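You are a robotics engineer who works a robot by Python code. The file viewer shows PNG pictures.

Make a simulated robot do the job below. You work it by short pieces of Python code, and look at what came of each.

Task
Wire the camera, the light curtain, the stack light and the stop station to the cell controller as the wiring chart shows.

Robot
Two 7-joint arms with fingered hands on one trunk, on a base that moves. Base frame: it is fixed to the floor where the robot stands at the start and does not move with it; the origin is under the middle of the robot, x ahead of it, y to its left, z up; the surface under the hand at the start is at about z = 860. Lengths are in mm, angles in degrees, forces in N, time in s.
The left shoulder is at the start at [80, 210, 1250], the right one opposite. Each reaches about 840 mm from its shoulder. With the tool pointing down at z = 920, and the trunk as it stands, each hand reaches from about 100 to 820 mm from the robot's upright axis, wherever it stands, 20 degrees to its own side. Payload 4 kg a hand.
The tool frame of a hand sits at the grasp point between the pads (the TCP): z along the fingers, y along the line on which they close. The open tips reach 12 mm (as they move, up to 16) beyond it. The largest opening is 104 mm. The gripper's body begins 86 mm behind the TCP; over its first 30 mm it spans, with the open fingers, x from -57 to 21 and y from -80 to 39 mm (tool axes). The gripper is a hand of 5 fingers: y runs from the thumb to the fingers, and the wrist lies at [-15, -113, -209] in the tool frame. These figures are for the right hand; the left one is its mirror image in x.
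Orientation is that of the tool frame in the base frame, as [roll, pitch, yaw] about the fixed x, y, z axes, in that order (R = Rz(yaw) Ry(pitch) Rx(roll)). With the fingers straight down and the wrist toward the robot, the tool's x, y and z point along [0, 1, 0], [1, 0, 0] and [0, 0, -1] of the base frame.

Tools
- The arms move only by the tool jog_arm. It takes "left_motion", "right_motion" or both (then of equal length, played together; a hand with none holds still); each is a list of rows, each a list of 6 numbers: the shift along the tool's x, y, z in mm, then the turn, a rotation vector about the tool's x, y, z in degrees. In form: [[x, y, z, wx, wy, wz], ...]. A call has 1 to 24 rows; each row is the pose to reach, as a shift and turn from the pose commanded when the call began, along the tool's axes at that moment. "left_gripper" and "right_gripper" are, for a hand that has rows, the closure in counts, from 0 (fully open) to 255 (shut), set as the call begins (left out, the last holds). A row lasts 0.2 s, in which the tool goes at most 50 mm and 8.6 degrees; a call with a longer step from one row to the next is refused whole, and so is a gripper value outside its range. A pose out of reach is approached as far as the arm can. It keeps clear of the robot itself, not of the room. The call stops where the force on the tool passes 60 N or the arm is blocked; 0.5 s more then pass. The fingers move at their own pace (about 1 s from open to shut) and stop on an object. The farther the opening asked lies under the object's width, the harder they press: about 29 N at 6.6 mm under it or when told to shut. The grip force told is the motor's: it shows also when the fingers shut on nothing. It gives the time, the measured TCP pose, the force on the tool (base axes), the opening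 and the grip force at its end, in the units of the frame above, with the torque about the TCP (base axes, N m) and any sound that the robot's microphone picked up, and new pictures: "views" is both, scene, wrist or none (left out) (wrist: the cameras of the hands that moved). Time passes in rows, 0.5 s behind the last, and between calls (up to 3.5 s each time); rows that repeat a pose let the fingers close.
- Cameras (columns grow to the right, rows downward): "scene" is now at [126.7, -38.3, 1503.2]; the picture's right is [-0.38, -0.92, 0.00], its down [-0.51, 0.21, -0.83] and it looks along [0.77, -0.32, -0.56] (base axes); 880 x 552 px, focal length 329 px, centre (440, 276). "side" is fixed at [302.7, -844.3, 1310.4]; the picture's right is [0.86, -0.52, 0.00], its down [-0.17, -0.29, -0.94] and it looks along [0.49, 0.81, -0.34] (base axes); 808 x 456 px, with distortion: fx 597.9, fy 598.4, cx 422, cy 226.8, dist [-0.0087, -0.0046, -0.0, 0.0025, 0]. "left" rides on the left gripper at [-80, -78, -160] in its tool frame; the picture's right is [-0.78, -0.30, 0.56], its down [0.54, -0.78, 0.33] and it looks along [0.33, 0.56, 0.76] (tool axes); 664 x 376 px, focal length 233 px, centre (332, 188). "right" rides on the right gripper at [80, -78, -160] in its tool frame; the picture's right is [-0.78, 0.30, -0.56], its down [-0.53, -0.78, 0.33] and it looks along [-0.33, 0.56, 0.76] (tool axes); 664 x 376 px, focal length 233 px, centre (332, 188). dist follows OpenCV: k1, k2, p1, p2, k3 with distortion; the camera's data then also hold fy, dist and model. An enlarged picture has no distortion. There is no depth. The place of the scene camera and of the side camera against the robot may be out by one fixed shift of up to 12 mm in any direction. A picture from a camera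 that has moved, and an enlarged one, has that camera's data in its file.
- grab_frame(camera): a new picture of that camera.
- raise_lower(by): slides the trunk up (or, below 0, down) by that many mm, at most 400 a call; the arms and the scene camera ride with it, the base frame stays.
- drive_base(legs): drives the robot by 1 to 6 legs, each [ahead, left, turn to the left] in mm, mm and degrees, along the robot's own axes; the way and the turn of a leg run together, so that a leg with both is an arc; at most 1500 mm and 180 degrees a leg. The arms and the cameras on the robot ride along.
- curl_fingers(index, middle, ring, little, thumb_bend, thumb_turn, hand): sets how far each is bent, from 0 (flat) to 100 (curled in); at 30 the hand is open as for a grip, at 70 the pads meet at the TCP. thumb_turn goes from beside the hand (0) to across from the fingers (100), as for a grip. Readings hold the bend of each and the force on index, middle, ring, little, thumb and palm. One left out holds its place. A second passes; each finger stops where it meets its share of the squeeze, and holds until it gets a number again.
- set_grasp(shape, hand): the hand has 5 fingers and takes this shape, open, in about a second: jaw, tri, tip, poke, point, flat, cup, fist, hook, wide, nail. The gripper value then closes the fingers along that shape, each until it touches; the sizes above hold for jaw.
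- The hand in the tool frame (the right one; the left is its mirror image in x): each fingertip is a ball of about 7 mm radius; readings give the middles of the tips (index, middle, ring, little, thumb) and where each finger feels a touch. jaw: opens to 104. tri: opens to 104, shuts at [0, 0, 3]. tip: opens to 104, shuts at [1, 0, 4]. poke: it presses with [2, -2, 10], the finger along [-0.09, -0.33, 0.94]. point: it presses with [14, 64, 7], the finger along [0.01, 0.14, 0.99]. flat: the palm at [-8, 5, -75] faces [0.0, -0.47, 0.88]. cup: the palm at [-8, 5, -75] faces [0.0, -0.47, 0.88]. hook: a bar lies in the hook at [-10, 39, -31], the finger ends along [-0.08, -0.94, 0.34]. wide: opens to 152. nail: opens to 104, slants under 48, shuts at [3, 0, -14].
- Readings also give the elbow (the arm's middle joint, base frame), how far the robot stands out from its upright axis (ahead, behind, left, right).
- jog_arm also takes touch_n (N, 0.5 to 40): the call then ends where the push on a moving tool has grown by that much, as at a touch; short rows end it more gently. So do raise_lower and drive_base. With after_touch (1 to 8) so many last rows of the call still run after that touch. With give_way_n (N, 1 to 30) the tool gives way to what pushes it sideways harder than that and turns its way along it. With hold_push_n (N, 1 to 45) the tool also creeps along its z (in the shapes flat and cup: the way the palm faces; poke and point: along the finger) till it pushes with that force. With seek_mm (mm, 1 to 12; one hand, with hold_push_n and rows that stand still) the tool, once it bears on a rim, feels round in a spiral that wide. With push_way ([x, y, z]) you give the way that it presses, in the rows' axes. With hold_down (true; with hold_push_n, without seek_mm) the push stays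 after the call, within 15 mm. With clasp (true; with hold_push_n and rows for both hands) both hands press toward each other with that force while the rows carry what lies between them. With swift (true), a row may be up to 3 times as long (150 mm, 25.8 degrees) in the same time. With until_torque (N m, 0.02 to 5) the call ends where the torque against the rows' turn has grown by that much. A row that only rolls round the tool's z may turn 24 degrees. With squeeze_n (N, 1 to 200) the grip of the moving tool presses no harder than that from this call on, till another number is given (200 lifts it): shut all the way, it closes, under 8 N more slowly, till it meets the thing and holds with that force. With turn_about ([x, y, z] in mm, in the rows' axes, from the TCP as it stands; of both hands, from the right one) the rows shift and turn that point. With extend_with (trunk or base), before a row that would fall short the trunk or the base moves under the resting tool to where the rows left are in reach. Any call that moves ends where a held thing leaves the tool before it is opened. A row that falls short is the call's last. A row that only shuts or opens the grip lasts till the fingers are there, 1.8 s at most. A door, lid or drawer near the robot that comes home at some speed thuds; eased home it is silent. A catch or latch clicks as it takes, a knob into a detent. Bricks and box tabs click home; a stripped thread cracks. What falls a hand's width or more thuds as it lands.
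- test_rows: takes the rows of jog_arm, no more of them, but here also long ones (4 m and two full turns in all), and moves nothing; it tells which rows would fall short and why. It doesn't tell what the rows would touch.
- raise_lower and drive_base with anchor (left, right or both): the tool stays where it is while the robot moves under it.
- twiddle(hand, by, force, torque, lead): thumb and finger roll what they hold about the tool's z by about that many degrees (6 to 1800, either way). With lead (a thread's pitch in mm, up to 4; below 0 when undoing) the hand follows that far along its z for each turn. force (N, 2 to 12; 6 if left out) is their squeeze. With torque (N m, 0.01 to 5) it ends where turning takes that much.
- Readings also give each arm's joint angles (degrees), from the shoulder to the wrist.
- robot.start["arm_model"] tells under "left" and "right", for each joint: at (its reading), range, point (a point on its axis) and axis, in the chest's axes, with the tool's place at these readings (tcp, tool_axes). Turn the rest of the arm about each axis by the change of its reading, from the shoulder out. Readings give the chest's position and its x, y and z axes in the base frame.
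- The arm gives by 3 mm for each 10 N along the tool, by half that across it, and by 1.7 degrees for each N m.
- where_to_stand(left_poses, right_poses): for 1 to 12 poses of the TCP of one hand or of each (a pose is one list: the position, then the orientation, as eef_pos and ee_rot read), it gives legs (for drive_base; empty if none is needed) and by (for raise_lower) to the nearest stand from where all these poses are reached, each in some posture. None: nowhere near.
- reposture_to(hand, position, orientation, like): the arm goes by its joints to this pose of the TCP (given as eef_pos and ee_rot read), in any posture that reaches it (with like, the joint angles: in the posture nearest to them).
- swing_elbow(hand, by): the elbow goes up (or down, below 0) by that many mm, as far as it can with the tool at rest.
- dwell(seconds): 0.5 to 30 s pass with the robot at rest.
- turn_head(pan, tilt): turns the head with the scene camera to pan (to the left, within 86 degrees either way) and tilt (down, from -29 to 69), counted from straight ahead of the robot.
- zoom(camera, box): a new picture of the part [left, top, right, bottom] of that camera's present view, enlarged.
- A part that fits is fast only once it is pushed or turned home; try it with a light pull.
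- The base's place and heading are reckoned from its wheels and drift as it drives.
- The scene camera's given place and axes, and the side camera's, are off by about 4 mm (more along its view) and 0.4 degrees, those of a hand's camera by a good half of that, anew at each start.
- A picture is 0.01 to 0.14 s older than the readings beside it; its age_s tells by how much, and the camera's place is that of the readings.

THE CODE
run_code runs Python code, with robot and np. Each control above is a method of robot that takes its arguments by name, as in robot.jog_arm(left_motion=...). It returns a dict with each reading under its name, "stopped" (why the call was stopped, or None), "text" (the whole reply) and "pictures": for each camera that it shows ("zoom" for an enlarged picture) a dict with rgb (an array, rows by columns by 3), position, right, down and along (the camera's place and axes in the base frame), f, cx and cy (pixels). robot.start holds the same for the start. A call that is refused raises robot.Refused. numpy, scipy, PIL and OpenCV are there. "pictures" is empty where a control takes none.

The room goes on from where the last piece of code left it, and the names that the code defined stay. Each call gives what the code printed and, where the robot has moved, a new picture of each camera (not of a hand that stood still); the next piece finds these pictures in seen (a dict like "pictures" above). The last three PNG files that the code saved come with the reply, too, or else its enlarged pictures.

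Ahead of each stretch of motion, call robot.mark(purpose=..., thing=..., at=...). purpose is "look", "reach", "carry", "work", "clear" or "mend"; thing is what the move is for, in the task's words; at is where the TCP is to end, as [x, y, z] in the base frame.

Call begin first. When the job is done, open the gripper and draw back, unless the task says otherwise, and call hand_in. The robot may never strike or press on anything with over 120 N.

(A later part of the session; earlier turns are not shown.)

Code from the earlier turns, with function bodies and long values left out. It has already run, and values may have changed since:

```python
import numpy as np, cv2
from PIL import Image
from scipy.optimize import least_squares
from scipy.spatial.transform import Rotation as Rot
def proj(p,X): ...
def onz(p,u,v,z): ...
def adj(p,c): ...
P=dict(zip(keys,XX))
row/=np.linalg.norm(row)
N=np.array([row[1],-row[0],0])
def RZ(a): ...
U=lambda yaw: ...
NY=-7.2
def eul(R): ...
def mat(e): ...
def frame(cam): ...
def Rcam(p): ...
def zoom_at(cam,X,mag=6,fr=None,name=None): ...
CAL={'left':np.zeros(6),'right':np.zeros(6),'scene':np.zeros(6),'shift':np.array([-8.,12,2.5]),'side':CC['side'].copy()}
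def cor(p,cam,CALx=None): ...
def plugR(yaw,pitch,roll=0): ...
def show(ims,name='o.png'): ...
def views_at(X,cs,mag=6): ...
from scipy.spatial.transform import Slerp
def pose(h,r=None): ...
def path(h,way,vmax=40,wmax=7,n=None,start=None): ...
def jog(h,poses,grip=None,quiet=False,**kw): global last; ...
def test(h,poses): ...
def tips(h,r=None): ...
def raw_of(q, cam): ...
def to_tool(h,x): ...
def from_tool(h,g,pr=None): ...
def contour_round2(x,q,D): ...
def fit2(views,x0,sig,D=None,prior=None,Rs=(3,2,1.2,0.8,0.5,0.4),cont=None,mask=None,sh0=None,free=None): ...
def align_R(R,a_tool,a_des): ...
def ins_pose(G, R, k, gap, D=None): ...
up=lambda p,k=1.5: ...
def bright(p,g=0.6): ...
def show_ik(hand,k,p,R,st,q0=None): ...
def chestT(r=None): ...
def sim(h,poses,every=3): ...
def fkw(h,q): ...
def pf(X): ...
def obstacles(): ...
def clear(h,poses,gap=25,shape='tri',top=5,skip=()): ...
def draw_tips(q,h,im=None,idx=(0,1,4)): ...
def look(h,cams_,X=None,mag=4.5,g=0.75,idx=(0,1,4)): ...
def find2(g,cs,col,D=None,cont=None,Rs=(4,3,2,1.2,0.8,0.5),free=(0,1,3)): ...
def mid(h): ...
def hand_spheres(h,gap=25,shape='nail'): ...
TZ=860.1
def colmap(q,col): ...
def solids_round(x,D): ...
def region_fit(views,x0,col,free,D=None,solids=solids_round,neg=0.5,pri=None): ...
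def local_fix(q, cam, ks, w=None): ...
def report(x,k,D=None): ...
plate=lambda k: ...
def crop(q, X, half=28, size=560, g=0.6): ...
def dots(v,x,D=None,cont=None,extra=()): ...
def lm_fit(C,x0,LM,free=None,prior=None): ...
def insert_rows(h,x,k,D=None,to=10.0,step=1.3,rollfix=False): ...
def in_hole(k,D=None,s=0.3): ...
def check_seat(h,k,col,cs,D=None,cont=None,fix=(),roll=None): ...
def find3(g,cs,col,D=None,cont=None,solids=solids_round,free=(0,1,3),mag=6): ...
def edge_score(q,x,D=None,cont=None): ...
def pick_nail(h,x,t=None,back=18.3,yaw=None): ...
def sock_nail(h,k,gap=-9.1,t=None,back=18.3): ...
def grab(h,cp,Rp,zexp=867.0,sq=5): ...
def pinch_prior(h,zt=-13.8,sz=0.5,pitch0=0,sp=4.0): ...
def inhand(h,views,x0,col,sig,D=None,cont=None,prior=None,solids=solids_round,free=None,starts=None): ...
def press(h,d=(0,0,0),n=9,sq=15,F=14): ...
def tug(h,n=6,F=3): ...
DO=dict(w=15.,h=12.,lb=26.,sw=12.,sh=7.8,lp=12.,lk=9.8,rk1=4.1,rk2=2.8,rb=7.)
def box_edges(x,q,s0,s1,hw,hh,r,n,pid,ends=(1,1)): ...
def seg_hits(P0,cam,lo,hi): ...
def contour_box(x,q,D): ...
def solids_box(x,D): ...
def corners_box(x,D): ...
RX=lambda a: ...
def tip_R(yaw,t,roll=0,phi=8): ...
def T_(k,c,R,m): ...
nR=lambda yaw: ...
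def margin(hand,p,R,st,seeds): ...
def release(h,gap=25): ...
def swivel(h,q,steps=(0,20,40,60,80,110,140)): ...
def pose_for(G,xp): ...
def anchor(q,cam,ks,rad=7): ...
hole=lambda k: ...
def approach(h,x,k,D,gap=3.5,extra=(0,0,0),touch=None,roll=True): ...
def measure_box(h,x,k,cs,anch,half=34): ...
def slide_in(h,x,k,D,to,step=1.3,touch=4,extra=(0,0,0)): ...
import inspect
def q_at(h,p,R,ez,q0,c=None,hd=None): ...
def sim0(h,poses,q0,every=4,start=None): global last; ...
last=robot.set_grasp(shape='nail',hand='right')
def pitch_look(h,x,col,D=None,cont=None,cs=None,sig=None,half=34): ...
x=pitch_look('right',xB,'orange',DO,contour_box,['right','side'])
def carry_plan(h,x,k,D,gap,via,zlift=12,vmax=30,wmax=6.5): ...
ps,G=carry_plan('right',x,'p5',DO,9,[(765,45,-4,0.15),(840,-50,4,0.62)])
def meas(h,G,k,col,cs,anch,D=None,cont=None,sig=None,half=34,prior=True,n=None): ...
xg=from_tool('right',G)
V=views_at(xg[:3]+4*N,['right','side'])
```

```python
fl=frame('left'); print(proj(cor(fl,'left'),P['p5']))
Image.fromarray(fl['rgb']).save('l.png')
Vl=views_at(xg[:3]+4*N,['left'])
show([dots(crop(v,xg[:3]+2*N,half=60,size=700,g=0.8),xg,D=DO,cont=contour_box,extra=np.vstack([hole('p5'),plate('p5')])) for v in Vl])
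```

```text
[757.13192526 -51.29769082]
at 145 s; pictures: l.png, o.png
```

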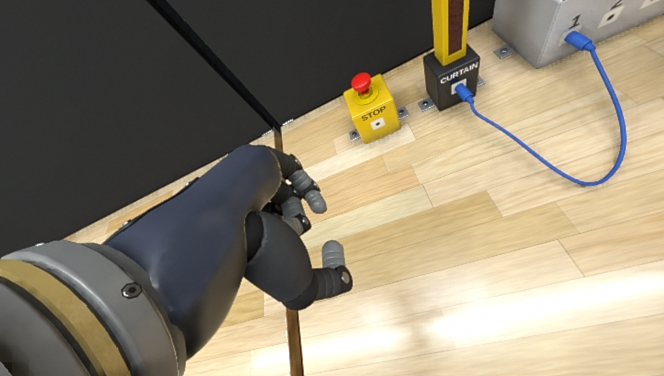

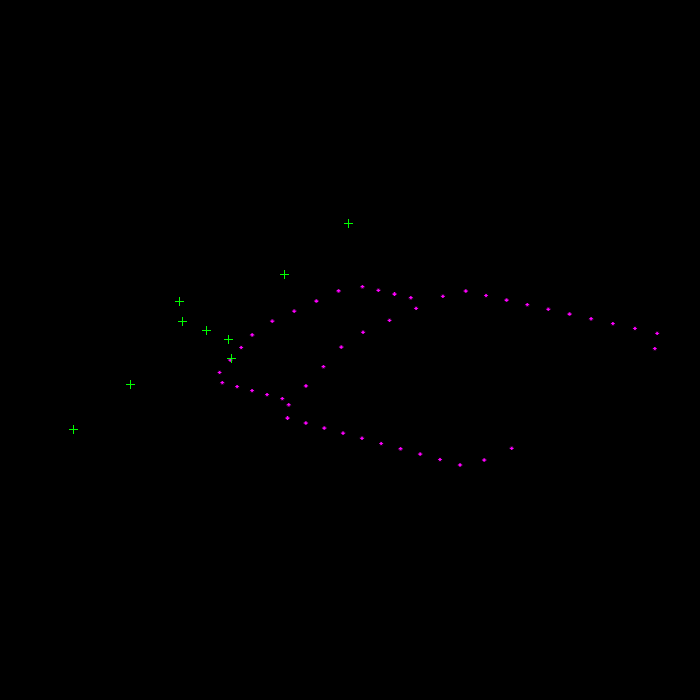

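```python
q=cor(zoom_at('right',P['p5']+[0,0,8]-4*N,4),'right')
ex=np.vstack([plate(k) for k in ('p4','p5','p6')]+[hole('p5'),hole('p6')])
im=dots(crop(q,P['p5']+[0,0,6],half=48,size=1100,g=1.0),xg,D=DO,cont=contour_box,extra=ex)
Image.fromarray(im[200:900]).save('a.png')
qs=anchor(views_at(P['p5']-8*N,['side'])[0],'side',['p5','p6'])
c=crop(qs,P['p5']-14*N,half=22,size=900,g=1.0); c['rgb']=np.clip((c['rgb'].astype(float)-60)*2,0,255).astype(np.uint8)
Image.fromarray(dots(c,xg,D=DO,cont=contour_box,extra=hole('p5'))[150:750]).save('b.png')
print([k for k in P])
```

```text
anchor side ['p5', 'p6'] [ 0.04  0.    0.01 -0.01 -0.01 -0.02] [ 0.   0.  -0.  -0.1]
['p1', 'p2', 'p3', 'p4', 'p5', 'p6', 'stop', 'curt', 'cam', 'light', 'oA_boot', 'oB_boot', 'yA_boot', 'yB_boot', 'bA_boot', 'bB_boot', 'gA_boot', 'gB_boot', 'scr_camR', 'scr_lightR', 'scr_lightL', 'scr_camL', 'scr_ctrlR', 'scr_curtR', 'scr_stopR', 'bB_c']
at 145 s; pictures: a.png, b.png
```

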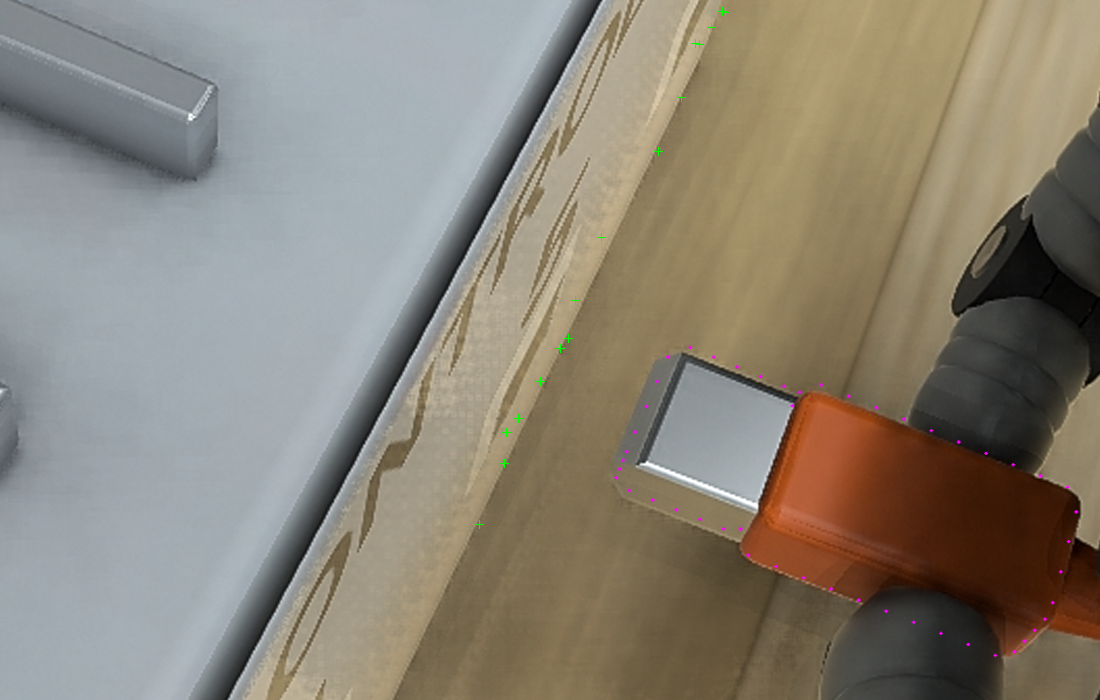

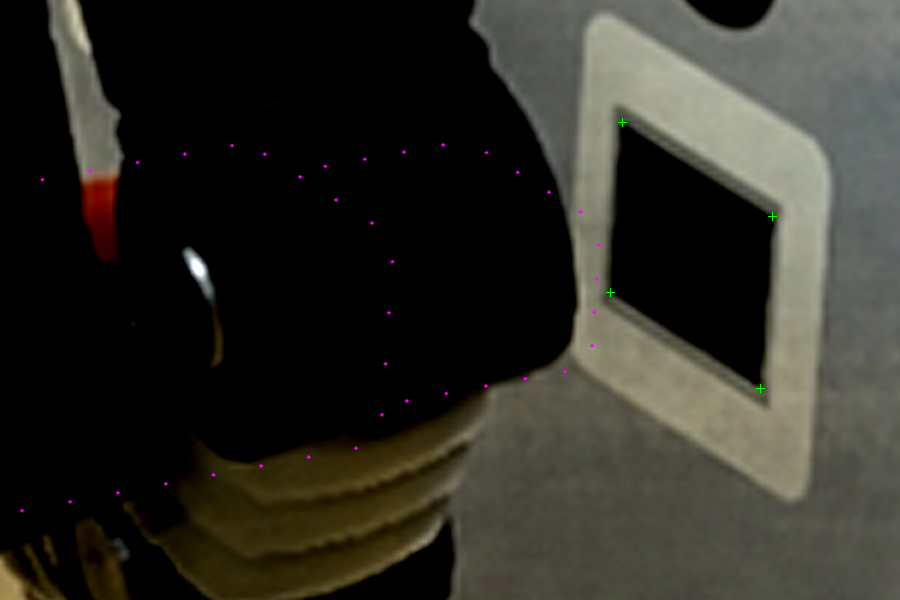

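```python
ca=crop(q,P['p5']+[0,0,6],half=48,size=1100,g=1.0)
def shift_to(q,c,X,uv):
    d=(proj(c,X)-np.array(uv,float))*((X-c['position'])@c['along'])/c['f']
    # shift across the line of sight
    w=d[0]*c['right']+d[1]*c['down']; s=X-c['position']; s/=np.linalg.norm(s); w=w-(w@s)*s
    print('shift N,row,z',np.round([w@N,w@row,w[2]],2)); return w
w=shift_to(q,ca,P['p5'],(523,364+200))
def moved(q,w): q2={a:b for a,b in q.items() if a!='_f'}; q2['position']=q['position']+w; return q2
def rectify(q,k,half=30,px=14,dn=0):
    u=(np.arange(int(2*half*px))+0.5)/px-half; v=(np.arange(int(1.4*half*px))+0.5)/px-0.8*half
    A,B=np.meshgrid(u,v); X=P[k]+dn*N-A[...,None]*row-B[...,None]*np.r_[0,0,1.]
    m=proj(q,X.reshape(-1,3)).reshape(A.shape+(2,))-0.5
    im=cv2.remap(q['rgb'],m[...,0].astype(np.float32),m[...,1].astype(np.float32),cv2.INTER_CUBIC)
    im=np.ascontiguousarray(np.clip((im.astype(float)-im.mean())*2.5+140,0,255).astype(np.uint8))
    for X in np.vstack([plate(k),hole(k)]):
        d=X-P[k]; cv2.drawMarker(im,(int((-d@row+half)*px),int((-d[2]+0.8*half)*px)),(0,255,0),cv2.MARKER_CROSS,9,1)
    return im
q6=cor(zoom_at('right',P['p5']+[0,0,4],6),'right')
show([rectify(moved(q6,w),'p5',half=22)],'a.png')
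V=views_at(xg[:3]-4*N,['right'])
x2,Vs=inhand('right',V,xg,'orange',[0.02],D=DO,cont=contour_box,prior=pinch_prior('right',sz=0.7))
xw=x2.copy(); xw[:3]+=w; report(xw,'p5',DO)
print('tips in plug frame',[np.round(plugR(*x2[3:]).T@(t_-x2[:3]),1).tolist() for t_ in tips('right')[[0,4]]])
show([dots(crop(Vs[0],x2[:3]-6*N,half=28,size=700,g=0.8),x2,D=DO,cont=contour_box)[:600],dots(c,xw,D=DO,cont=contour_box,extra=hole('p5'))[150:750]],'b.png')
```

```text
shift N,row,z [-2.03  0.72 -0.53]
fit [ 946.8 -105.9  901.9   -6.5   -0.5   -1.8] score 4.69 shift [[-0.0, 0.0]] sd [0.12 0.25 0.45 0.67 1.15 1.59]
tip vs p5 depth -11.3 left 1.3 up 1.0 | yaw 0.9 pitch -0.5 roll -1.8
tips in plug frame [[-16.6, -11.6, -0.9], [-18.9, 12.7, -0.5]]
at 145 s; pictures: a.png, b.png
```

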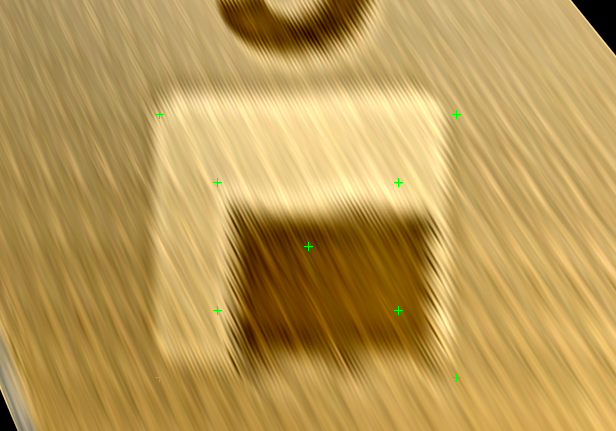

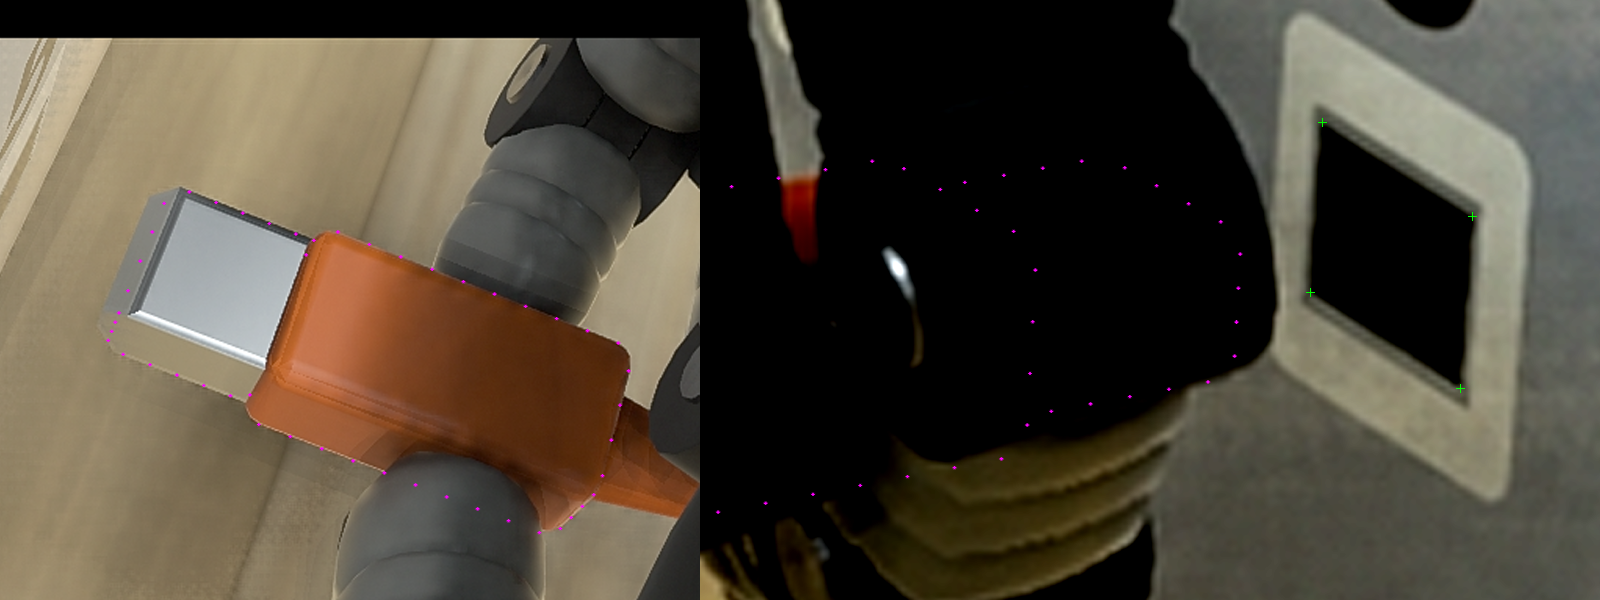

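```python
w5=w+0.45*row+np.r_[0,0,-0.15]
# landmarks for later: the present picture, anchored
REF=moved(cor(zoom_at('right',P['p5']+[0,0,45]+10*N,2.5),'right'),w5)
Image.fromarray(REF['rgb']).save('ref.png')
def rel_move(h,x,xt,n=None,vmax=4):
    # move so that the plug, truly at x, comes to xt (relative move, whatever the readings' offset)
    p,R=pose(h); dR=plugR(*xt[3:])@plugR(*x[3:]).T
    if len(x)<6: dR=align_R(np.eye(3),plugR(*x[3:])[:,0],plugR(*xt[3:])[:,0])
    return p+(np.array(xt[:3])-x[:3]),dR
def rel_pose(h,x,xt,w=(0,0,0)):
    p,R=pose(h); dR=plugR(*xt[3:])@plugR(*x[3:]).T
    if len(x)<6: dR=align_R(np.eye(3),plugR(*x[3:])[:,0],plugR(*xt[3:])[:,0])
    return np.array(xt[:3])+dR@(p+np.array(w)-x[:3])-np.array(w),dR@R
xw=x2.copy(); xw[:3]+=w5; report(xw,'p5',DO)
xt=np.r_[P['p5']-(DO['lp']+4.5)*N,NY,0,0]
pe,Re=rel_pose('right',xw,xt,w5); print(np.round(pe-pose('right')[0],1))
G=to_tool('right',x2)
robot.mark(purpose='carry',thing='orange plug to controller port 5',at=[float(v) for v in pe])
jog('right',path('right',[(pe,Re)],vmax=4,wmax=2),grip=255,squeeze_n=14)
xg=from_tool('right',G)
V=views_at(xg[:3]-4*N,['right'])
x2,Vs=inhand('right',V,xg,'orange',[0.02],D=DO,cont=contour_box,prior=pinch_prior('right',sz=0.7))
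xw=x2.copy(); xw[:3]+=w5; report(xw,'p5',DO)
print('tips in plug frame',[np.round(plugR(*x2[3:]).T@(t_-x2[:3]),1).tolist() for t_ in tips('right')[[0,4]]])
qs=anchor(views_at(P['p5']-8*N,['side'])[0],'side',['p6'])
c=crop(qs,P['p5']-10*N,half=24,size=800,g=0.8)
show([dots(crop(Vs[0],x2[:3]-2*N,half=30,size=800,g=0.8),x2,D=DO,cont=contour_box,extra=hole('p5')-w5)[100:700],dots(c,xw,D=DO,cont=contour_box,extra=hole('p5'))[100:700]],'b.png')
```

```text
tip vs p5 depth -11.3 left 1.7 up 0.8 | yaw 0.9 pitch -0.5 roll -1.8
[ 6.7 -1.7 -1.1]
right t 146.2 stop None pos [936.6, -107.6, 884.4] rot [178.3, -18.3, -9.0] F [1.0, -0.1, 1.4] T [0.02, 0.01, 0.01] gap 8.6 grip 6.0
   q [19.8, 66.9, -84.0, 73.8, 29.5, -111.1, 144.9] elbow [679.2, -209.9, 1074.0] tips [4.1, 9.9, -14.1] [3.3, -13.5, -14.1] ff [6.3, 0.0, 0.0, 0.0, 6.3, 0.1] chest [390.7, 151.2, 1192.4]
   > right_touch: [[4.1, 6.9, -14.4], -, -, -, [2.4, -7.9, -14.5]]
   > right joints allow a turn about the tool's z of: [40.0, -140.0]
fit [ 952.5 -109.7  898.7   -8.4   -3.6   -2. ] score 4.68 shift [[-0.0, 0.0]] sd [0.15 0.28 0.57 0.49 0.91 1.54]
tip vs p5 depth -5.2 left -1.8 up -3.0 | yaw -1.0 pitch -3.6 roll -2.0
tips in plug frame [[-16.7, -9.6, -0.7], [-17.0, 13.8, -0.9]]
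anchor side ['p6'] [ 0.03 -0.03  0.01 -0.   -0.01 -0.01] [ 0. -0.]
at 146 s; pictures: scene, right, side, ref.png, b.png
```

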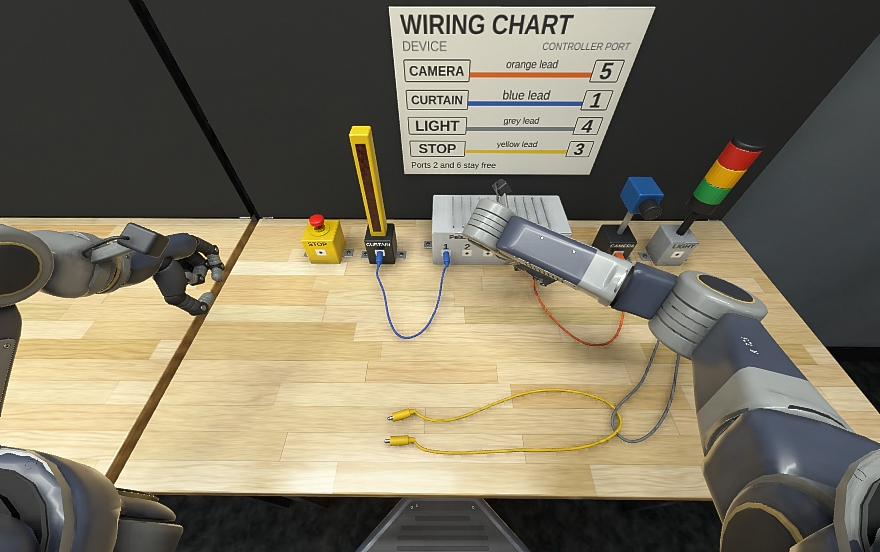

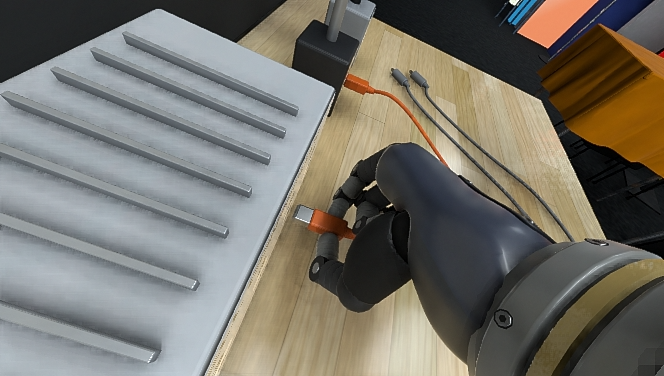

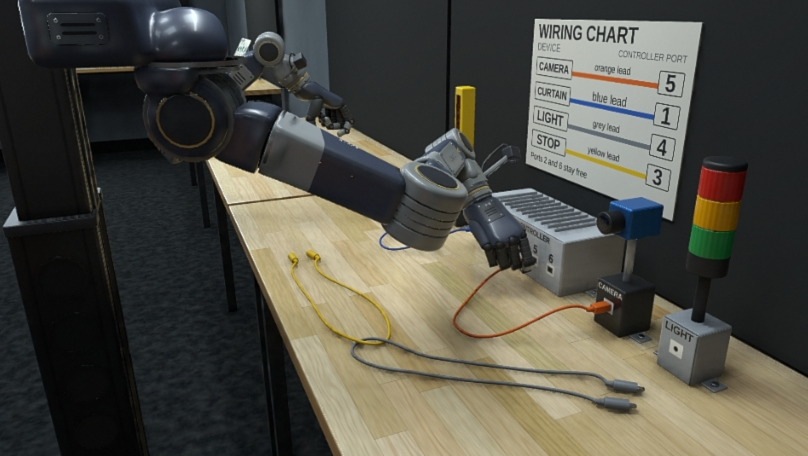

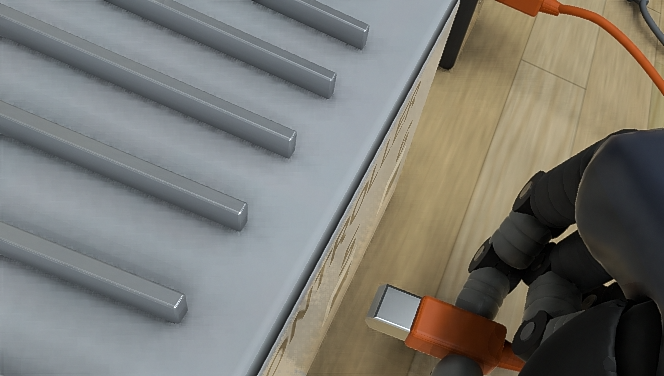

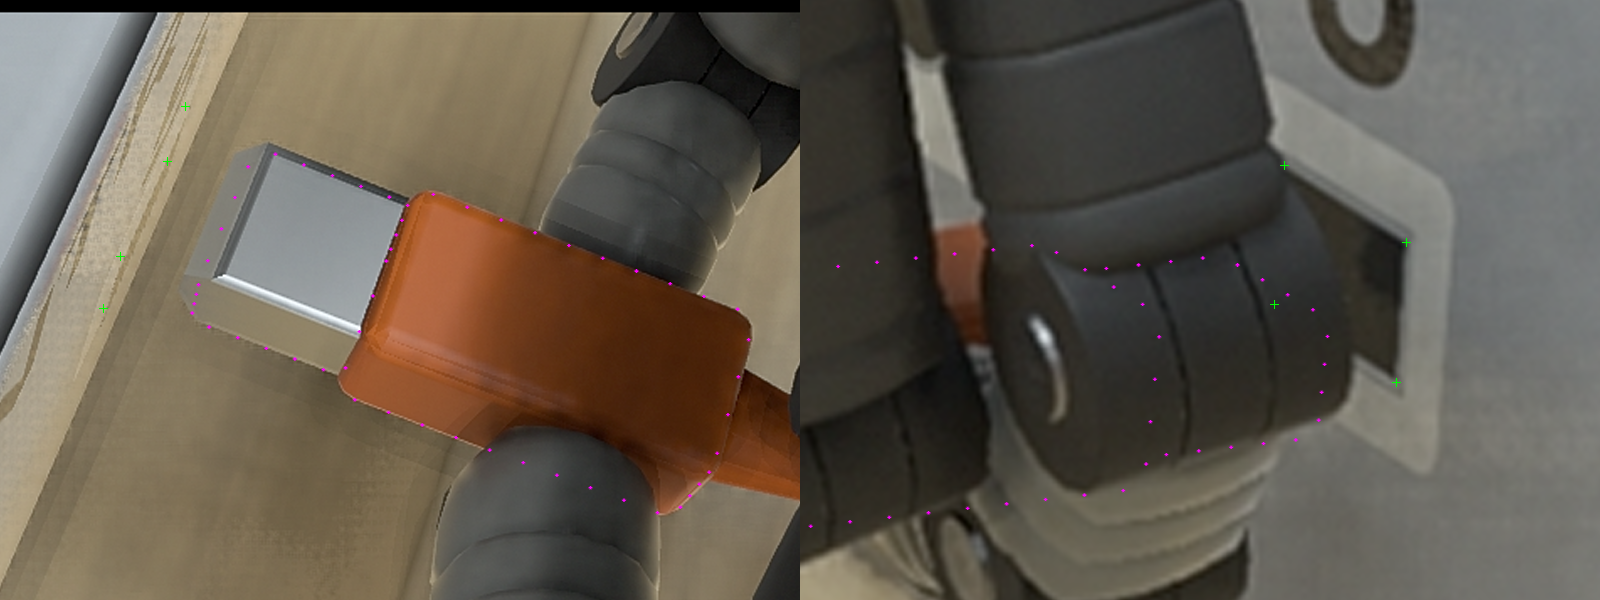

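```python
CAMT={}
for h in('left','right'):
    pic=robot.start['pictures'][h]; p0=np.array(robot.start[h+'_eef_pos'],float); R0=mat(robot.start[h+'_ee_rot'])
    CAMT[h]=(R0.T@(np.array(pic['position'])-p0),R0.T@Rcam(pic)); print(h,np.round(CAMT[h][0],2))
def pose_now(h):
    f=frame(h); R=Rcam(f)@CAMT[h][1].T; u,s,vt=np.linalg.svd(R); R=u@vt; return f['position']-R@CAMT[h][0],R
pn,Rn=pose_now('right'); print(np.round(pn,1),np.round(eul(Rn),1),pose('right')[0],np.round(eul(pose('right')[1]),1))
cur=cor(zoom_at('right',P['p5']+[0,0,45]+10*N,2.5),'right')
Image.fromarray(cur['rgb']).save('cur.png')
ZT=TZ+104
def register(REF,cur,pts,zs,win=22,srch=14):
    X=np.array([onz(REF,u,v,z) for (u,v),z in zip(pts,zs)]); obs=[]
    g0=cv2.cvtColor(REF['rgb'],cv2.COLOR_RGB2GRAY).astype(np.float32); g1=cv2.cvtColor(cur['rgb'],cv2.COLOR_RGB2GRAY).astype(np.float32)
    for Xi,z in zip(X,zs):
        c=proj(cur,Xi); k=3; u=(np.arange(-(win+srch)*k,(win+srch)*k+1))/k; A,B=np.meshgrid(u+c[0],u+c[1])
        I1=cv2.remap(g1,(A-0.5).astype(np.float32),(B-0.5).astype(np.float32),cv2.INTER_CUBIC,borderMode=cv2.BORDER_REPLICATE)
        a,b=A[srch*k:-srch*k,srch*k:-srch*k],B[srch*k:-srch*k,srch*k:-srch*k]
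        d=cur['along']+((a-cur['cx'])/cur['f'])[...,None]*cur['right']+((b-cur['cy'])/cur['f'])[...,None]*cur['down']
        W=cur['position']+d*((z-cur['position'][2])/d[...,2:]); m=proj(REF,W.reshape(-1,3)).reshape(a.shape+(2,))-0.5
        I0=cv2.remap(g0,m[...,0].astype(np.float32),m[...,1].astype(np.float32),cv2.INTER_CUBIC,borderMode=cv2.BORDER_REPLICATE)
        r=cv2.matchTemplate(I1,I0,cv2.TM_CCOEFF_NORMED); j,i=np.unravel_index(r.argmax(),r.shape)
        obs.append((Xi,c+(np.array([i,j])-srch*k)/k,r.max()))
    def res(cc):
        qq=adj(cur,cc); return np.r_[np.concatenate([(proj(qq,Xi)-uv)/0.5*(s>0.8) for Xi,uv,s in obs]),cc[:3]/2.5,cc[3:]/0.25]
    s=least_squares(res,np.zeros(6),loss='soft_l1'); print('reg',np.round(s.x,2),'res',np.round(s.fun[:-6]*0.5,1),'ncc',np.round([o[2] for o in obs],2)); return s.x
cc=register(REF,cur,[(178,305),(240,212),(290,140),(330,80),(362,33),(522,62),(584,88)],[ZT+2]*5+[TZ]*2)
print('w5',np.round(w5,2))
```

```text
left [ -78.78  -77.4  -159.06]
right [  80.26  -78.42 -160.96]
[ 935.9 -109.4  883.2] [178.3 -18.2  -9. ] [ 936.6 -107.6  884.4] [178.3 -18.3  -9. ]
reg [-2.2   1.45 -0.61 -0.11 -0.06  0.14] res [-0.1  0.   0.1 -0.  -0.1 -0.   0.2  0.1 -0.   0.  -0.1 -0.1 -0.  -0. ] ncc [0.87 0.92 0.93 0.95 0.95 0.97 0.95]
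w5 [-1.86  1.42 -0.68]
at 146 s; pictures: cur.png
```

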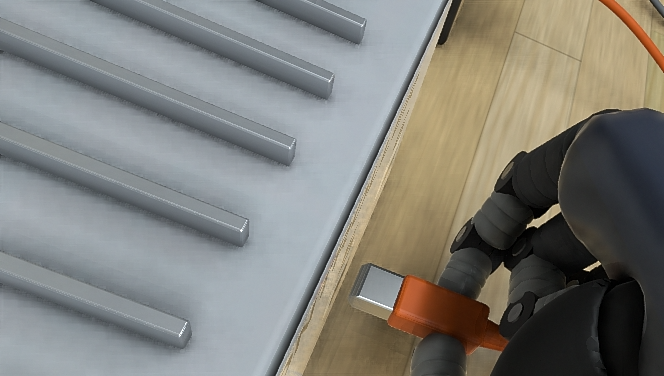

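```python
def tcp_from(qc,h):
    R=Rcam(qc)@Rot.from_rotvec(np.radians(CAL[h][3:])).inv().as_matrix()@CAMT[h][1].T
    return qc['position']-R@CAMT[h][1]@CAL[h][:3]-R@CAMT[h][0]
print('before',np.round(tcp_from(REF,'right')-w5,1),'now',np.round(tcp_from(cur,'right'),1))
print('left',np.round(pose_now('left')[0],1),pose('left')[0])
Va=[adj({a:b for a,b in v.items() if a!='_f'},cc) for v in V]
def side_prior(c,uv,sig=0.25):
    sc=c['f']/((P['p5']-c['position'])@c['along'])
    def f(x):
        Rm=plugR(*x[3:]); k=DO['w']/2-1.2,DO['h']/2-1.2
        a=proj(c,x[:3]+Rm@np.r_[-2,k[0]+0.4,k[1]+1.13]); b=proj(c,x[:3]+Rm@np.r_[-25,k[0]+0.4,k[1]+1.13])
        t=(b-a)/np.linalg.norm(b-a); return [((np.array(uv)-a)@np.r_[-t[1],t[0]])/sc/sig]
    return f
xi=x2.copy(); xi[:3]+=w5
x3,Vs3=inhand('right',Va,xi,'orange',[0.1],D=DO,cont=contour_box,prior=side_prior(c,(157,326)))
report(x3,'p5',DO)
cr=crop(Vs3[0],x3[:3]-6*N,half=26,size=1000,g=0.8)
Image.fromarray(dots(cr,x3,D=DO,cont=contour_box)[150:850]).save('a.png')
print(DO)
```

```text
before [ 929.9 -107.1  885.1] now [ 935.9 -109.4  883.2]
left [ 829.   438.2 1030.1] [ 829.8  439.4 1029.5]
fit [ 950.9 -108.   899.7   -8.4   -3.3   -3. ] score 4.66 shift [[0.0, -0.0]] sd [0.12 0.14 0.22 0.47 0.82 1.38]
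tip vs p5 depth -4.9 left -1.4 up -1.3 | yaw -1.0 pitch -3.3 roll -3.0
{'w': 13.5, 'h': 11.5, 'lb': 27.4, 'sw': 11.7, 'sh': 7.6, 'lp': 12.9, 'lk': 9.8, 'rk1': 4.1, 'rk2': 2.8, 'rb': 7.0}
at 146 s; pictures: a.png
```

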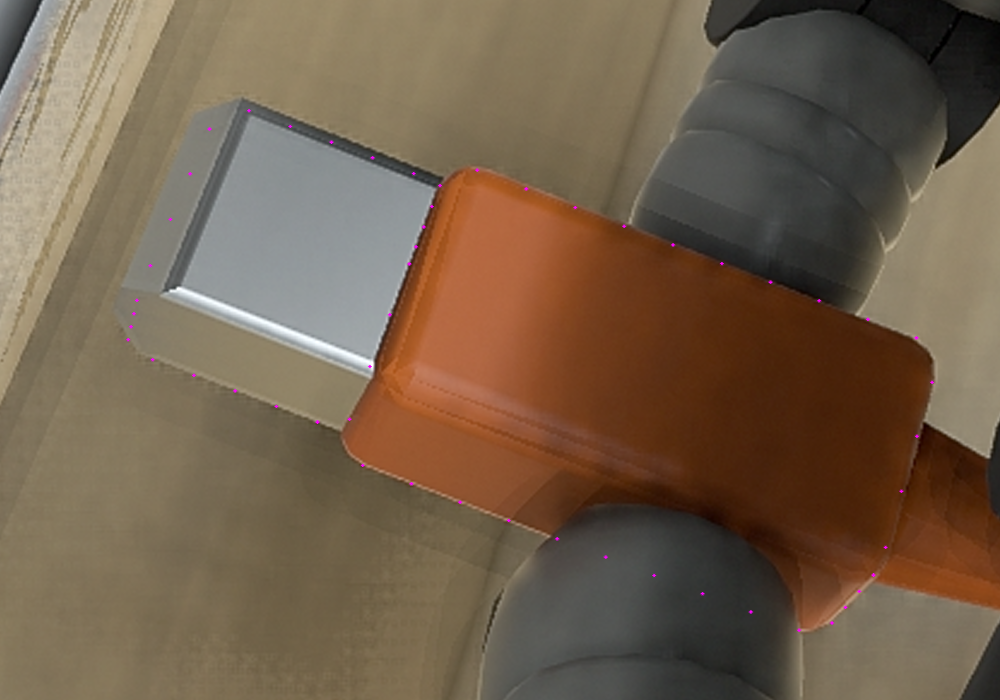

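```python
x3c=x3+np.r_[0,0,0.1,0,0.6,0.7]
xt=np.r_[P['p5']-(DO['lp']+1.2)*N,NY,0,0]
p,R=pose('right'); pn,Rn=pose_now('right'); wtrue=cc[:3]+(pn-p)
pe,Re=rel_pose('right',x3c,xt,wtrue); print(np.round(pe-p,1))
G=(R.T@(x3c[:3]-p-wtrue),R.T@plugR(*x3c[3:]))
jog('right',path('right',[(pe,Re)],vmax=3,wmax=2),touch_n=3)
RP=[(178,305),(240,212),(290,140),(330,80),(362,33),(522,62),(584,88)]; RZs=[ZT+2]*5+[TZ]*2
def look5(G,k='p5',anch=('p6',)):
    cur=cor(zoom_at('right',P[k]+[0,0,45]+14*N,2.5),'right'); cc=register(REF,cur,RP,RZs,srch=16)
    pn,Rn=pose_now('right'); xg=from_tool('right',G,(pn+cc[:3],Rn))
    Va=[adj(views_at(xg[:3]-6*N,['right'])[0],cc)]
    x,Vs=inhand('right',Va,xg,'orange',[0.1],D=DO,cont=contour_box,prior=lambda x:[((x[:3]-xg[:3])@np.r_[0.44*row[:2],0.9])/0.4])
    print('by grip',end=' '); report(xg,k,DO); print('by fit ',end=' '); report(x,k,DO)
    qs=anchor(views_at(P[k]-8*N,['side'])[0],'side',list(anch)); c=crop(qs,P[k]-10*N,half=24,size=800,g=0.8)
    show([dots(crop(Vs[0],x[:3]-4*N,half=28,size=800,g=0.8),x,D=DO,cont=contour_box,extra=hole(k))[100:700],dots(c,x,D=DO,cont=contour_box,extra=hole(k))[100:700]],'b.png')
    print('tips in plug frame',[np.round(plugR(*x[3:]).T@(pn+cc[:3]+Rn@np.array(last['right_fingertips'][i])-x[:3]),1).tolist() for i in (0,4)])
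    return x,cc,c
x4,cc,c=look5(G)
```

```text
[ 4.7  1.  -0.5]
right t 147.3 stop None pos [943.0, -107.1, 882.7] rot [-179.2, -21.0, -9.0] F [-0.3, 0.0, -0.5] T [0.02, 0.01, 0.01] gap 8.6 grip 6.4
   q [21.6, 66.1, -83.9, 75.9, 28.0, -108.4, 146.1] elbow [673.6, -212.9, 1067.0] tips [4.1, 9.9, -14.1] [3.3, -13.5, -14.1] ff [6.4, 0.0, 0.0, 0.1, 6.3, 0.0] chest [390.7, 151.3, 1192.4]
   > right_touch: [[3.7, 6.4, -13.7], -, -, -, [2.8, -8.3, -15.0]]
   > right joints allow a turn about the tool's z of: [40.0, -360.0]
reg [-3.04  0.98  0.82  0.01 -0.02  0.02] res [-0.3  0.3  0.3 -0.8  0.1 -0.2  0.1  0.2 -0.1  0.2  0.  -0.  -0.1 -0.1] ncc [0.81 0.89 0.91 0.91 0.92 0.97 0.95]
fit [ 956.  -106.7  900.7   -7.4   -0.6   -1.1] score 4.95 shift [[-0.0, 0.0]] sd [0.12 0.16 0.3  0.36 0.69 1.28]
by grip tip vs p5 depth 0.3 left 0.1 up 0.5 | yaw -0.1 pitch 0.1 roll -0.1
by fit  tip vs p5 depth -0.0 left 0.7 up 0.3 | yaw -0.1 pitch -0.6 roll -1.1
anchor side ['p6'] [ 0.03 -0.02  0.01 -0.   -0.01 -0.01] [ 0. -0.]
tips in plug frame [[-17.4, -12.2, -4.0], [-17.6, 11.2, -3.5]]
at 147 s; pictures: scene, right, side, b.png
```

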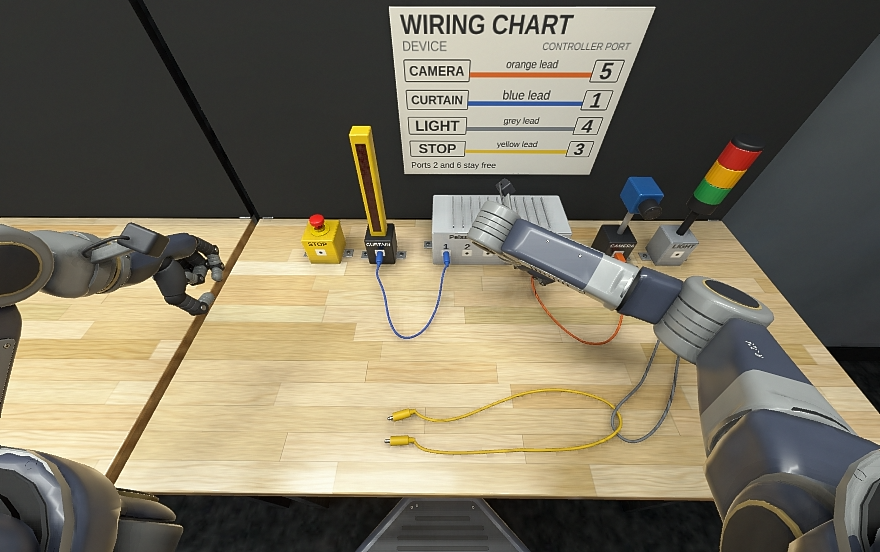

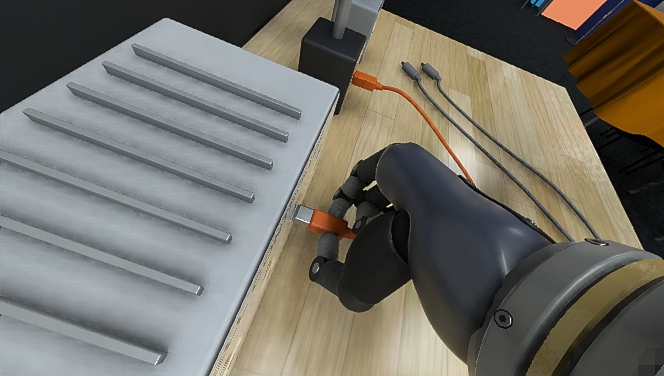

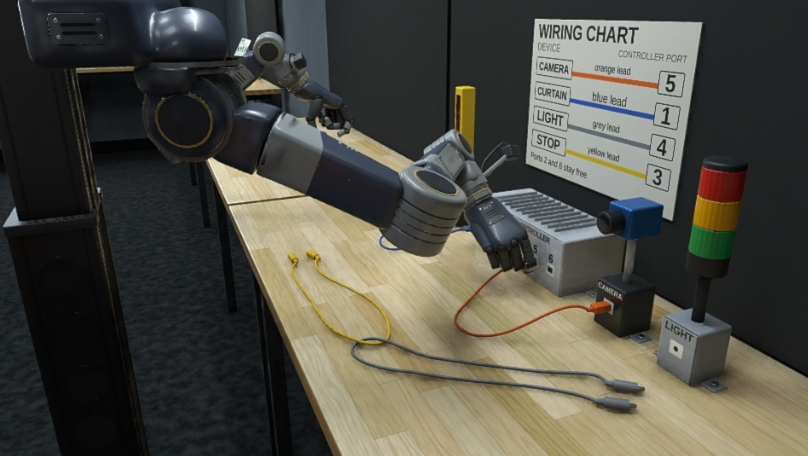

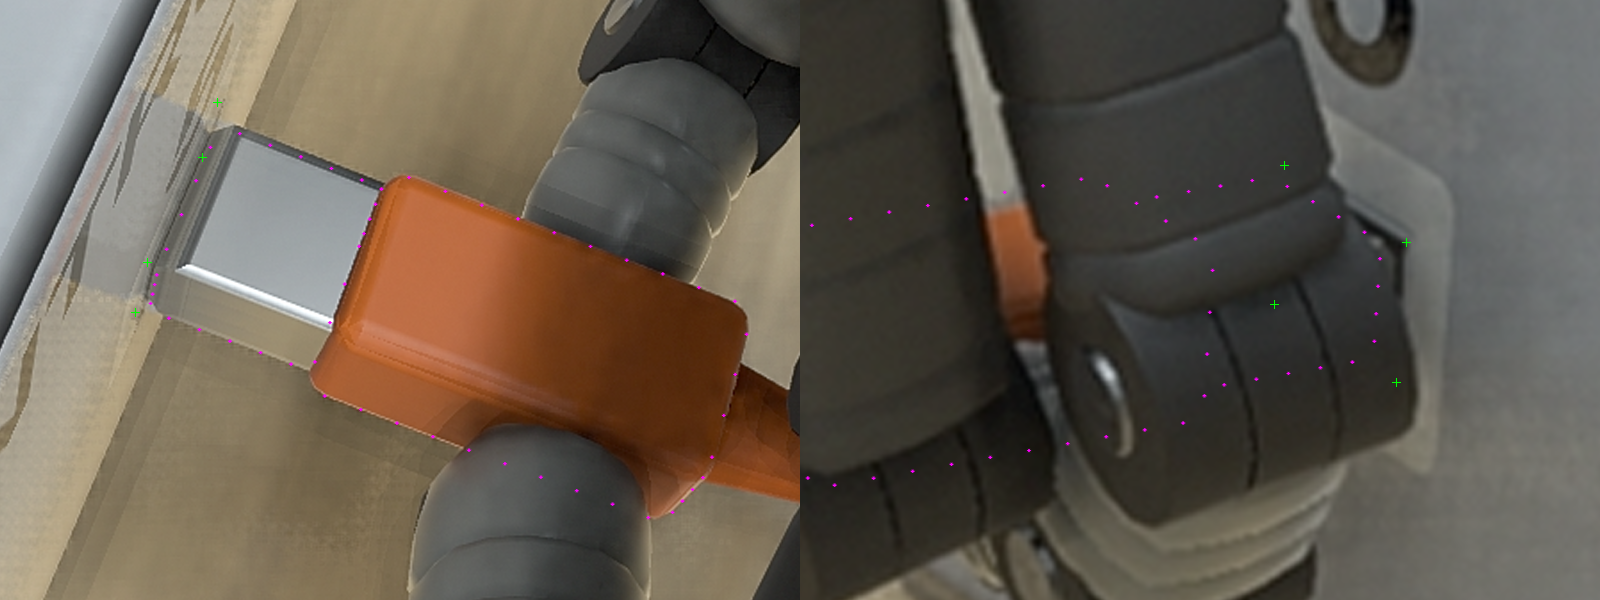

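```python
p,R=pose('right'); pn,Rn=pose_now('right'); G=to_tool('right',x4,(pn+cc[:3],Rn)) if 'pr' in inspect.signature(to_tool).parameters else (Rn.T@(x4[:3]-pn-cc[:3]),Rn.T@plugR(*x4[3:]))
robot.mark(purpose='work',thing='orange plug into controller port 5',at=[float(v) for v in p+12.9*N])
ps=[(p+d*N+min(1,d/2)*(-0.3*row+np.r_[0,0,0.3]),R) for d in np.arange(1.2,10.9,1.2)]
jog('right',ps,touch_n=4)
x5,cc,c=look5(G)
```

```text
right t 149.2 stop stopped in row 7 (right hand): the force on the tool changed by as much as was asked; the commanded pose now lies on the row's line, as far along as the tool got pos [947.3, -107.7, 884.1] rot [-179.2, -21.1, -9.0] F [0.5, 0.2, -0.7] T [0.01, 0.02, 0.01] gap 7.7 grip 13.9
   q [20.9, 67.1, -84.5, 74.5, 29.1, -107.5, 146.3] elbow [679.1, -212.4, 1074.5] tips [2.8, 9.8, -14.2] [3.3, -13.5, -14.1] ff [12.5, 0.0, 0.0, 0.0, 12.3, 0.0] chest [390.8, 151.2, 1192.2]
   > right_touch: [[3.9, 4.7, -14.3], -, -, -, [2.9, -9.0, -14.8]]
   > right joints allow a turn about the tool's z of: [40.0, -360.0]
   > stopped in row 7 (right hand): the force on the tool changed by as much as was asked; the commanded pose now lies on the row's line, as far along as the tool got
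reg [-2.09  0.75 -0.98 -0.18 -0.01  0.04] res [-0.2 -0.1 -0.1  0.1  0.3  0.1 -0.  -0.1  0.1  0.1 -0.1  0.  -0.  -0.2] ncc [0.8  0.88 0.89 0.91 0.91 0.97 0.95]
fit [ 961.2 -107.2  900.3   -7.7    3.2    4.5] score 5.32 shift [[0.0, -0.0]] sd [0.13 0.14 0.24 0.59 1.18 1.82]
by grip tip vs p5 depth 5.5 left 2.0 up -0.1 | yaw -0.1 pitch -0.4 roll -1.0
by fit  tip vs p5 depth 5.2 left 0.8 up 0.8 | yaw -0.3 pitch 3.2 roll 4.5
anchor side ['p6'] [ 0.03 -0.03  0.01 -0.   -0.01 -0.01] [ 0. -0.]
tips in plug frame [[-18.5, -11.4, -2.2], [-17.6, 11.9, -3.7]]
at 149 s; pictures: scene, right, side, b.png
```

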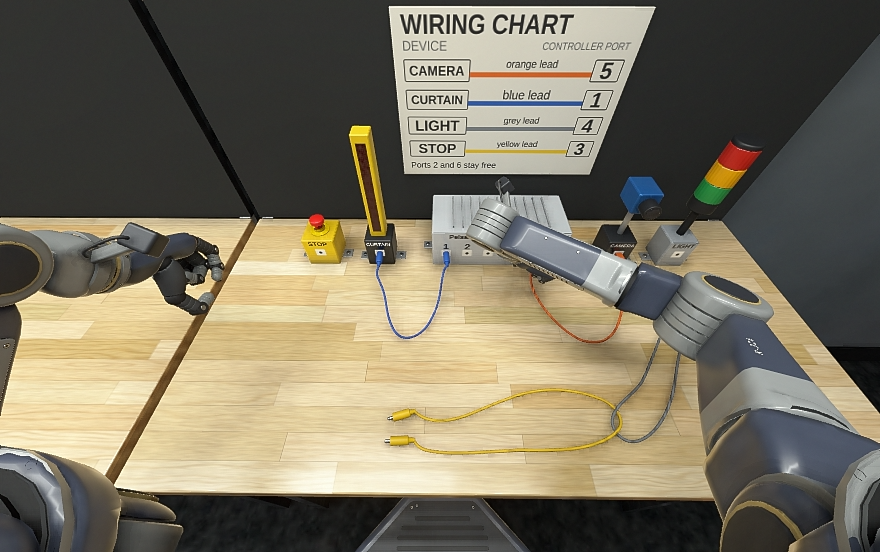

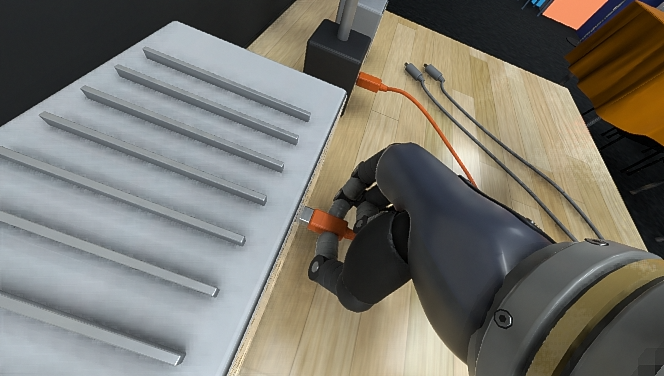

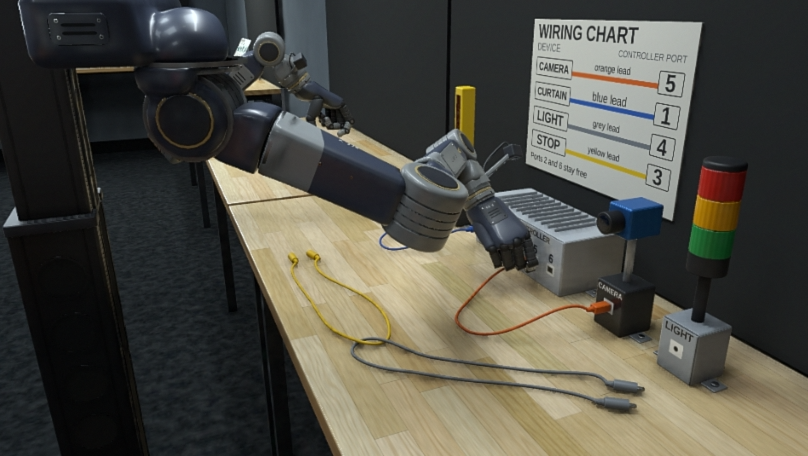

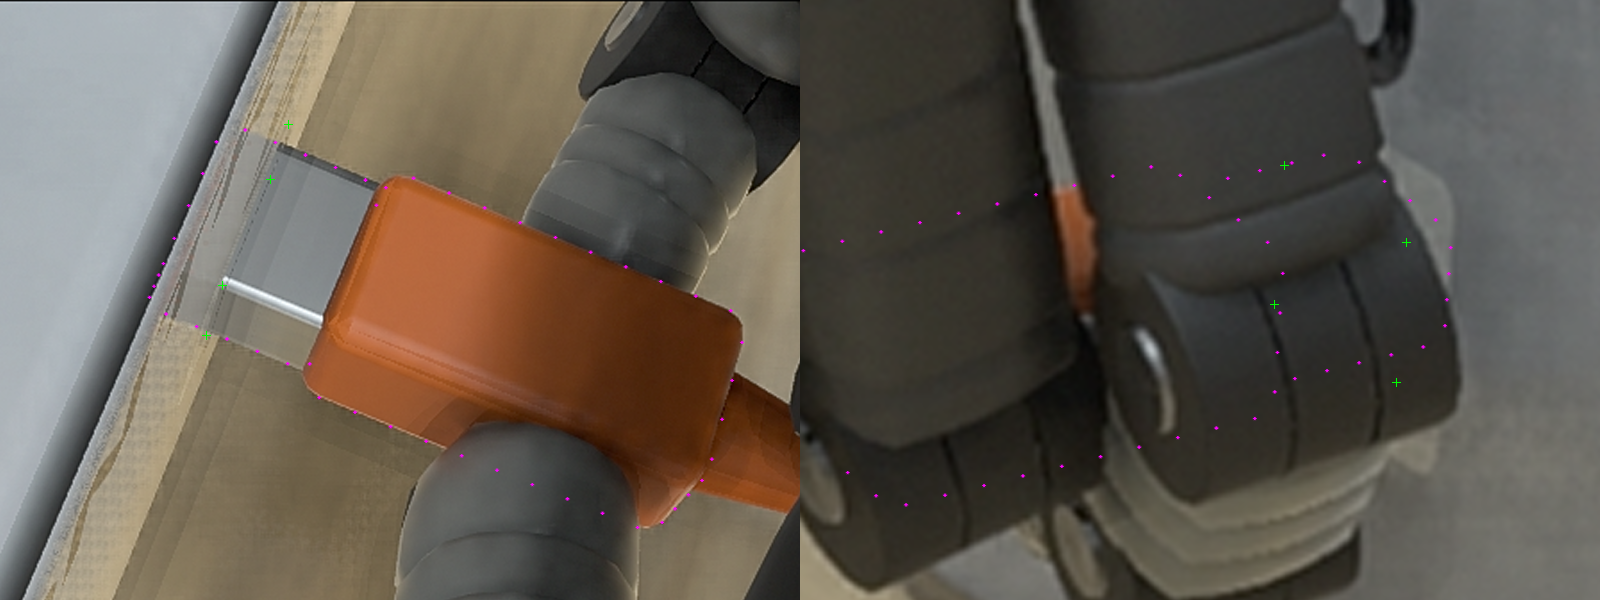

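```python
def press2(h,d=(0,0,0),rz=0,roll=0,n=8,sq=18,F=17):
    p,R=pose(h); m=mid(h); off=R.T@(m-p); ps=[]
    for i in range(n):
        f=min(1,(i+1)/4); Rn=Rot.from_rotvec(np.radians(roll*f)*N).as_matrix()@R@Rot.from_euler('z',rz*f,degrees=True).as_matrix()
        ps.append((m+f*np.array(d,float)-Rn@off,Rn))
    r=jog(h,ps,grip=255,squeeze_n=sq,hold_push_n=F,push_way=[float(v) for v in R.T@N]); dd=pose(h)[0]-p; print('advance',np.round([dd@N,dd@row,dd[2]],1)); return r
pn,Rn=pose_now('right'); G=(Rn.T@(x5[:3]-pn-cc[:3]),Rn.T@plugR(*x5[3:]))
r=press2('right',d=-0.4*row,rz=3,roll=-2.5)
x6,cc,c=look5(G)
```

```text
right t 151.1 stop None pos [955.7, -109.9, 884.0] rot [179.3, -21.0, -10.9] F [-12.7, 0.1, 1.2] T [0.02, -0.19, -0.01] gap 7.9 grip 17.7
   q [17.8, 67.6, -83.5, 69.1, 28.9, -107.8, 146.6] elbow [684.2, -200.7, 1074.5] tips [4.9, 10.6, -14.2] [1.4, -13.0, -16.8] ff [17.1, 0.0, 0.1, 0.0, 15.8, 0.0] chest [388.8, 153.1, 1192.9]
   > left_mean force: [0.16, 0.16, -0.07]
   > right_mean force: [-13.25, 0.8, -0.07]
   > right_touch: [[4.1, 6.3, -13.4], -, -, -, [2.6, -8.0, -12.9]]
   > right joints allow a turn about the tool's z of: [50.0, -360.0]
advance [ 8.6 -1.1 -0.1]
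reg [-3.39  0.45 -2.2  -0.33 -0.29 -0.06] res [-0.   0.  -0.5 -0.  -0.4 -0.6  3.4  0.7  2.6  0.2 -0.5 -0.1  0.  -0.3] ncc [0.6  0.83 0.86 0.9  0.9  0.95 0.94]
fit [ 966.4 -109.5  898.7   -3.7    4.7    1.7] score 3.57 shift [[0.0, -0.0]] sd [0.18 0.19 0.34 0.63 1.19 1.58]
by grip tip vs p5 depth 13.0 left -1.9 up -0.6 | yaw -2.9 pitch 3.1 roll 3.1
by fit  tip vs p5 depth 10.6 left 0.0 up -0.5 | yaw 3.6 pitch 4.7 roll 1.7
anchor side ['p6'] [ 0.03 -0.03  0.01 -0.   -0.01 -0.02] [ 0. -0.]
tips in plug frame [[-15.5, -10.8, -1.2], [-16.5, 13.2, -1.0]]
at 151 s; pictures: scene, right, side, b.png
```

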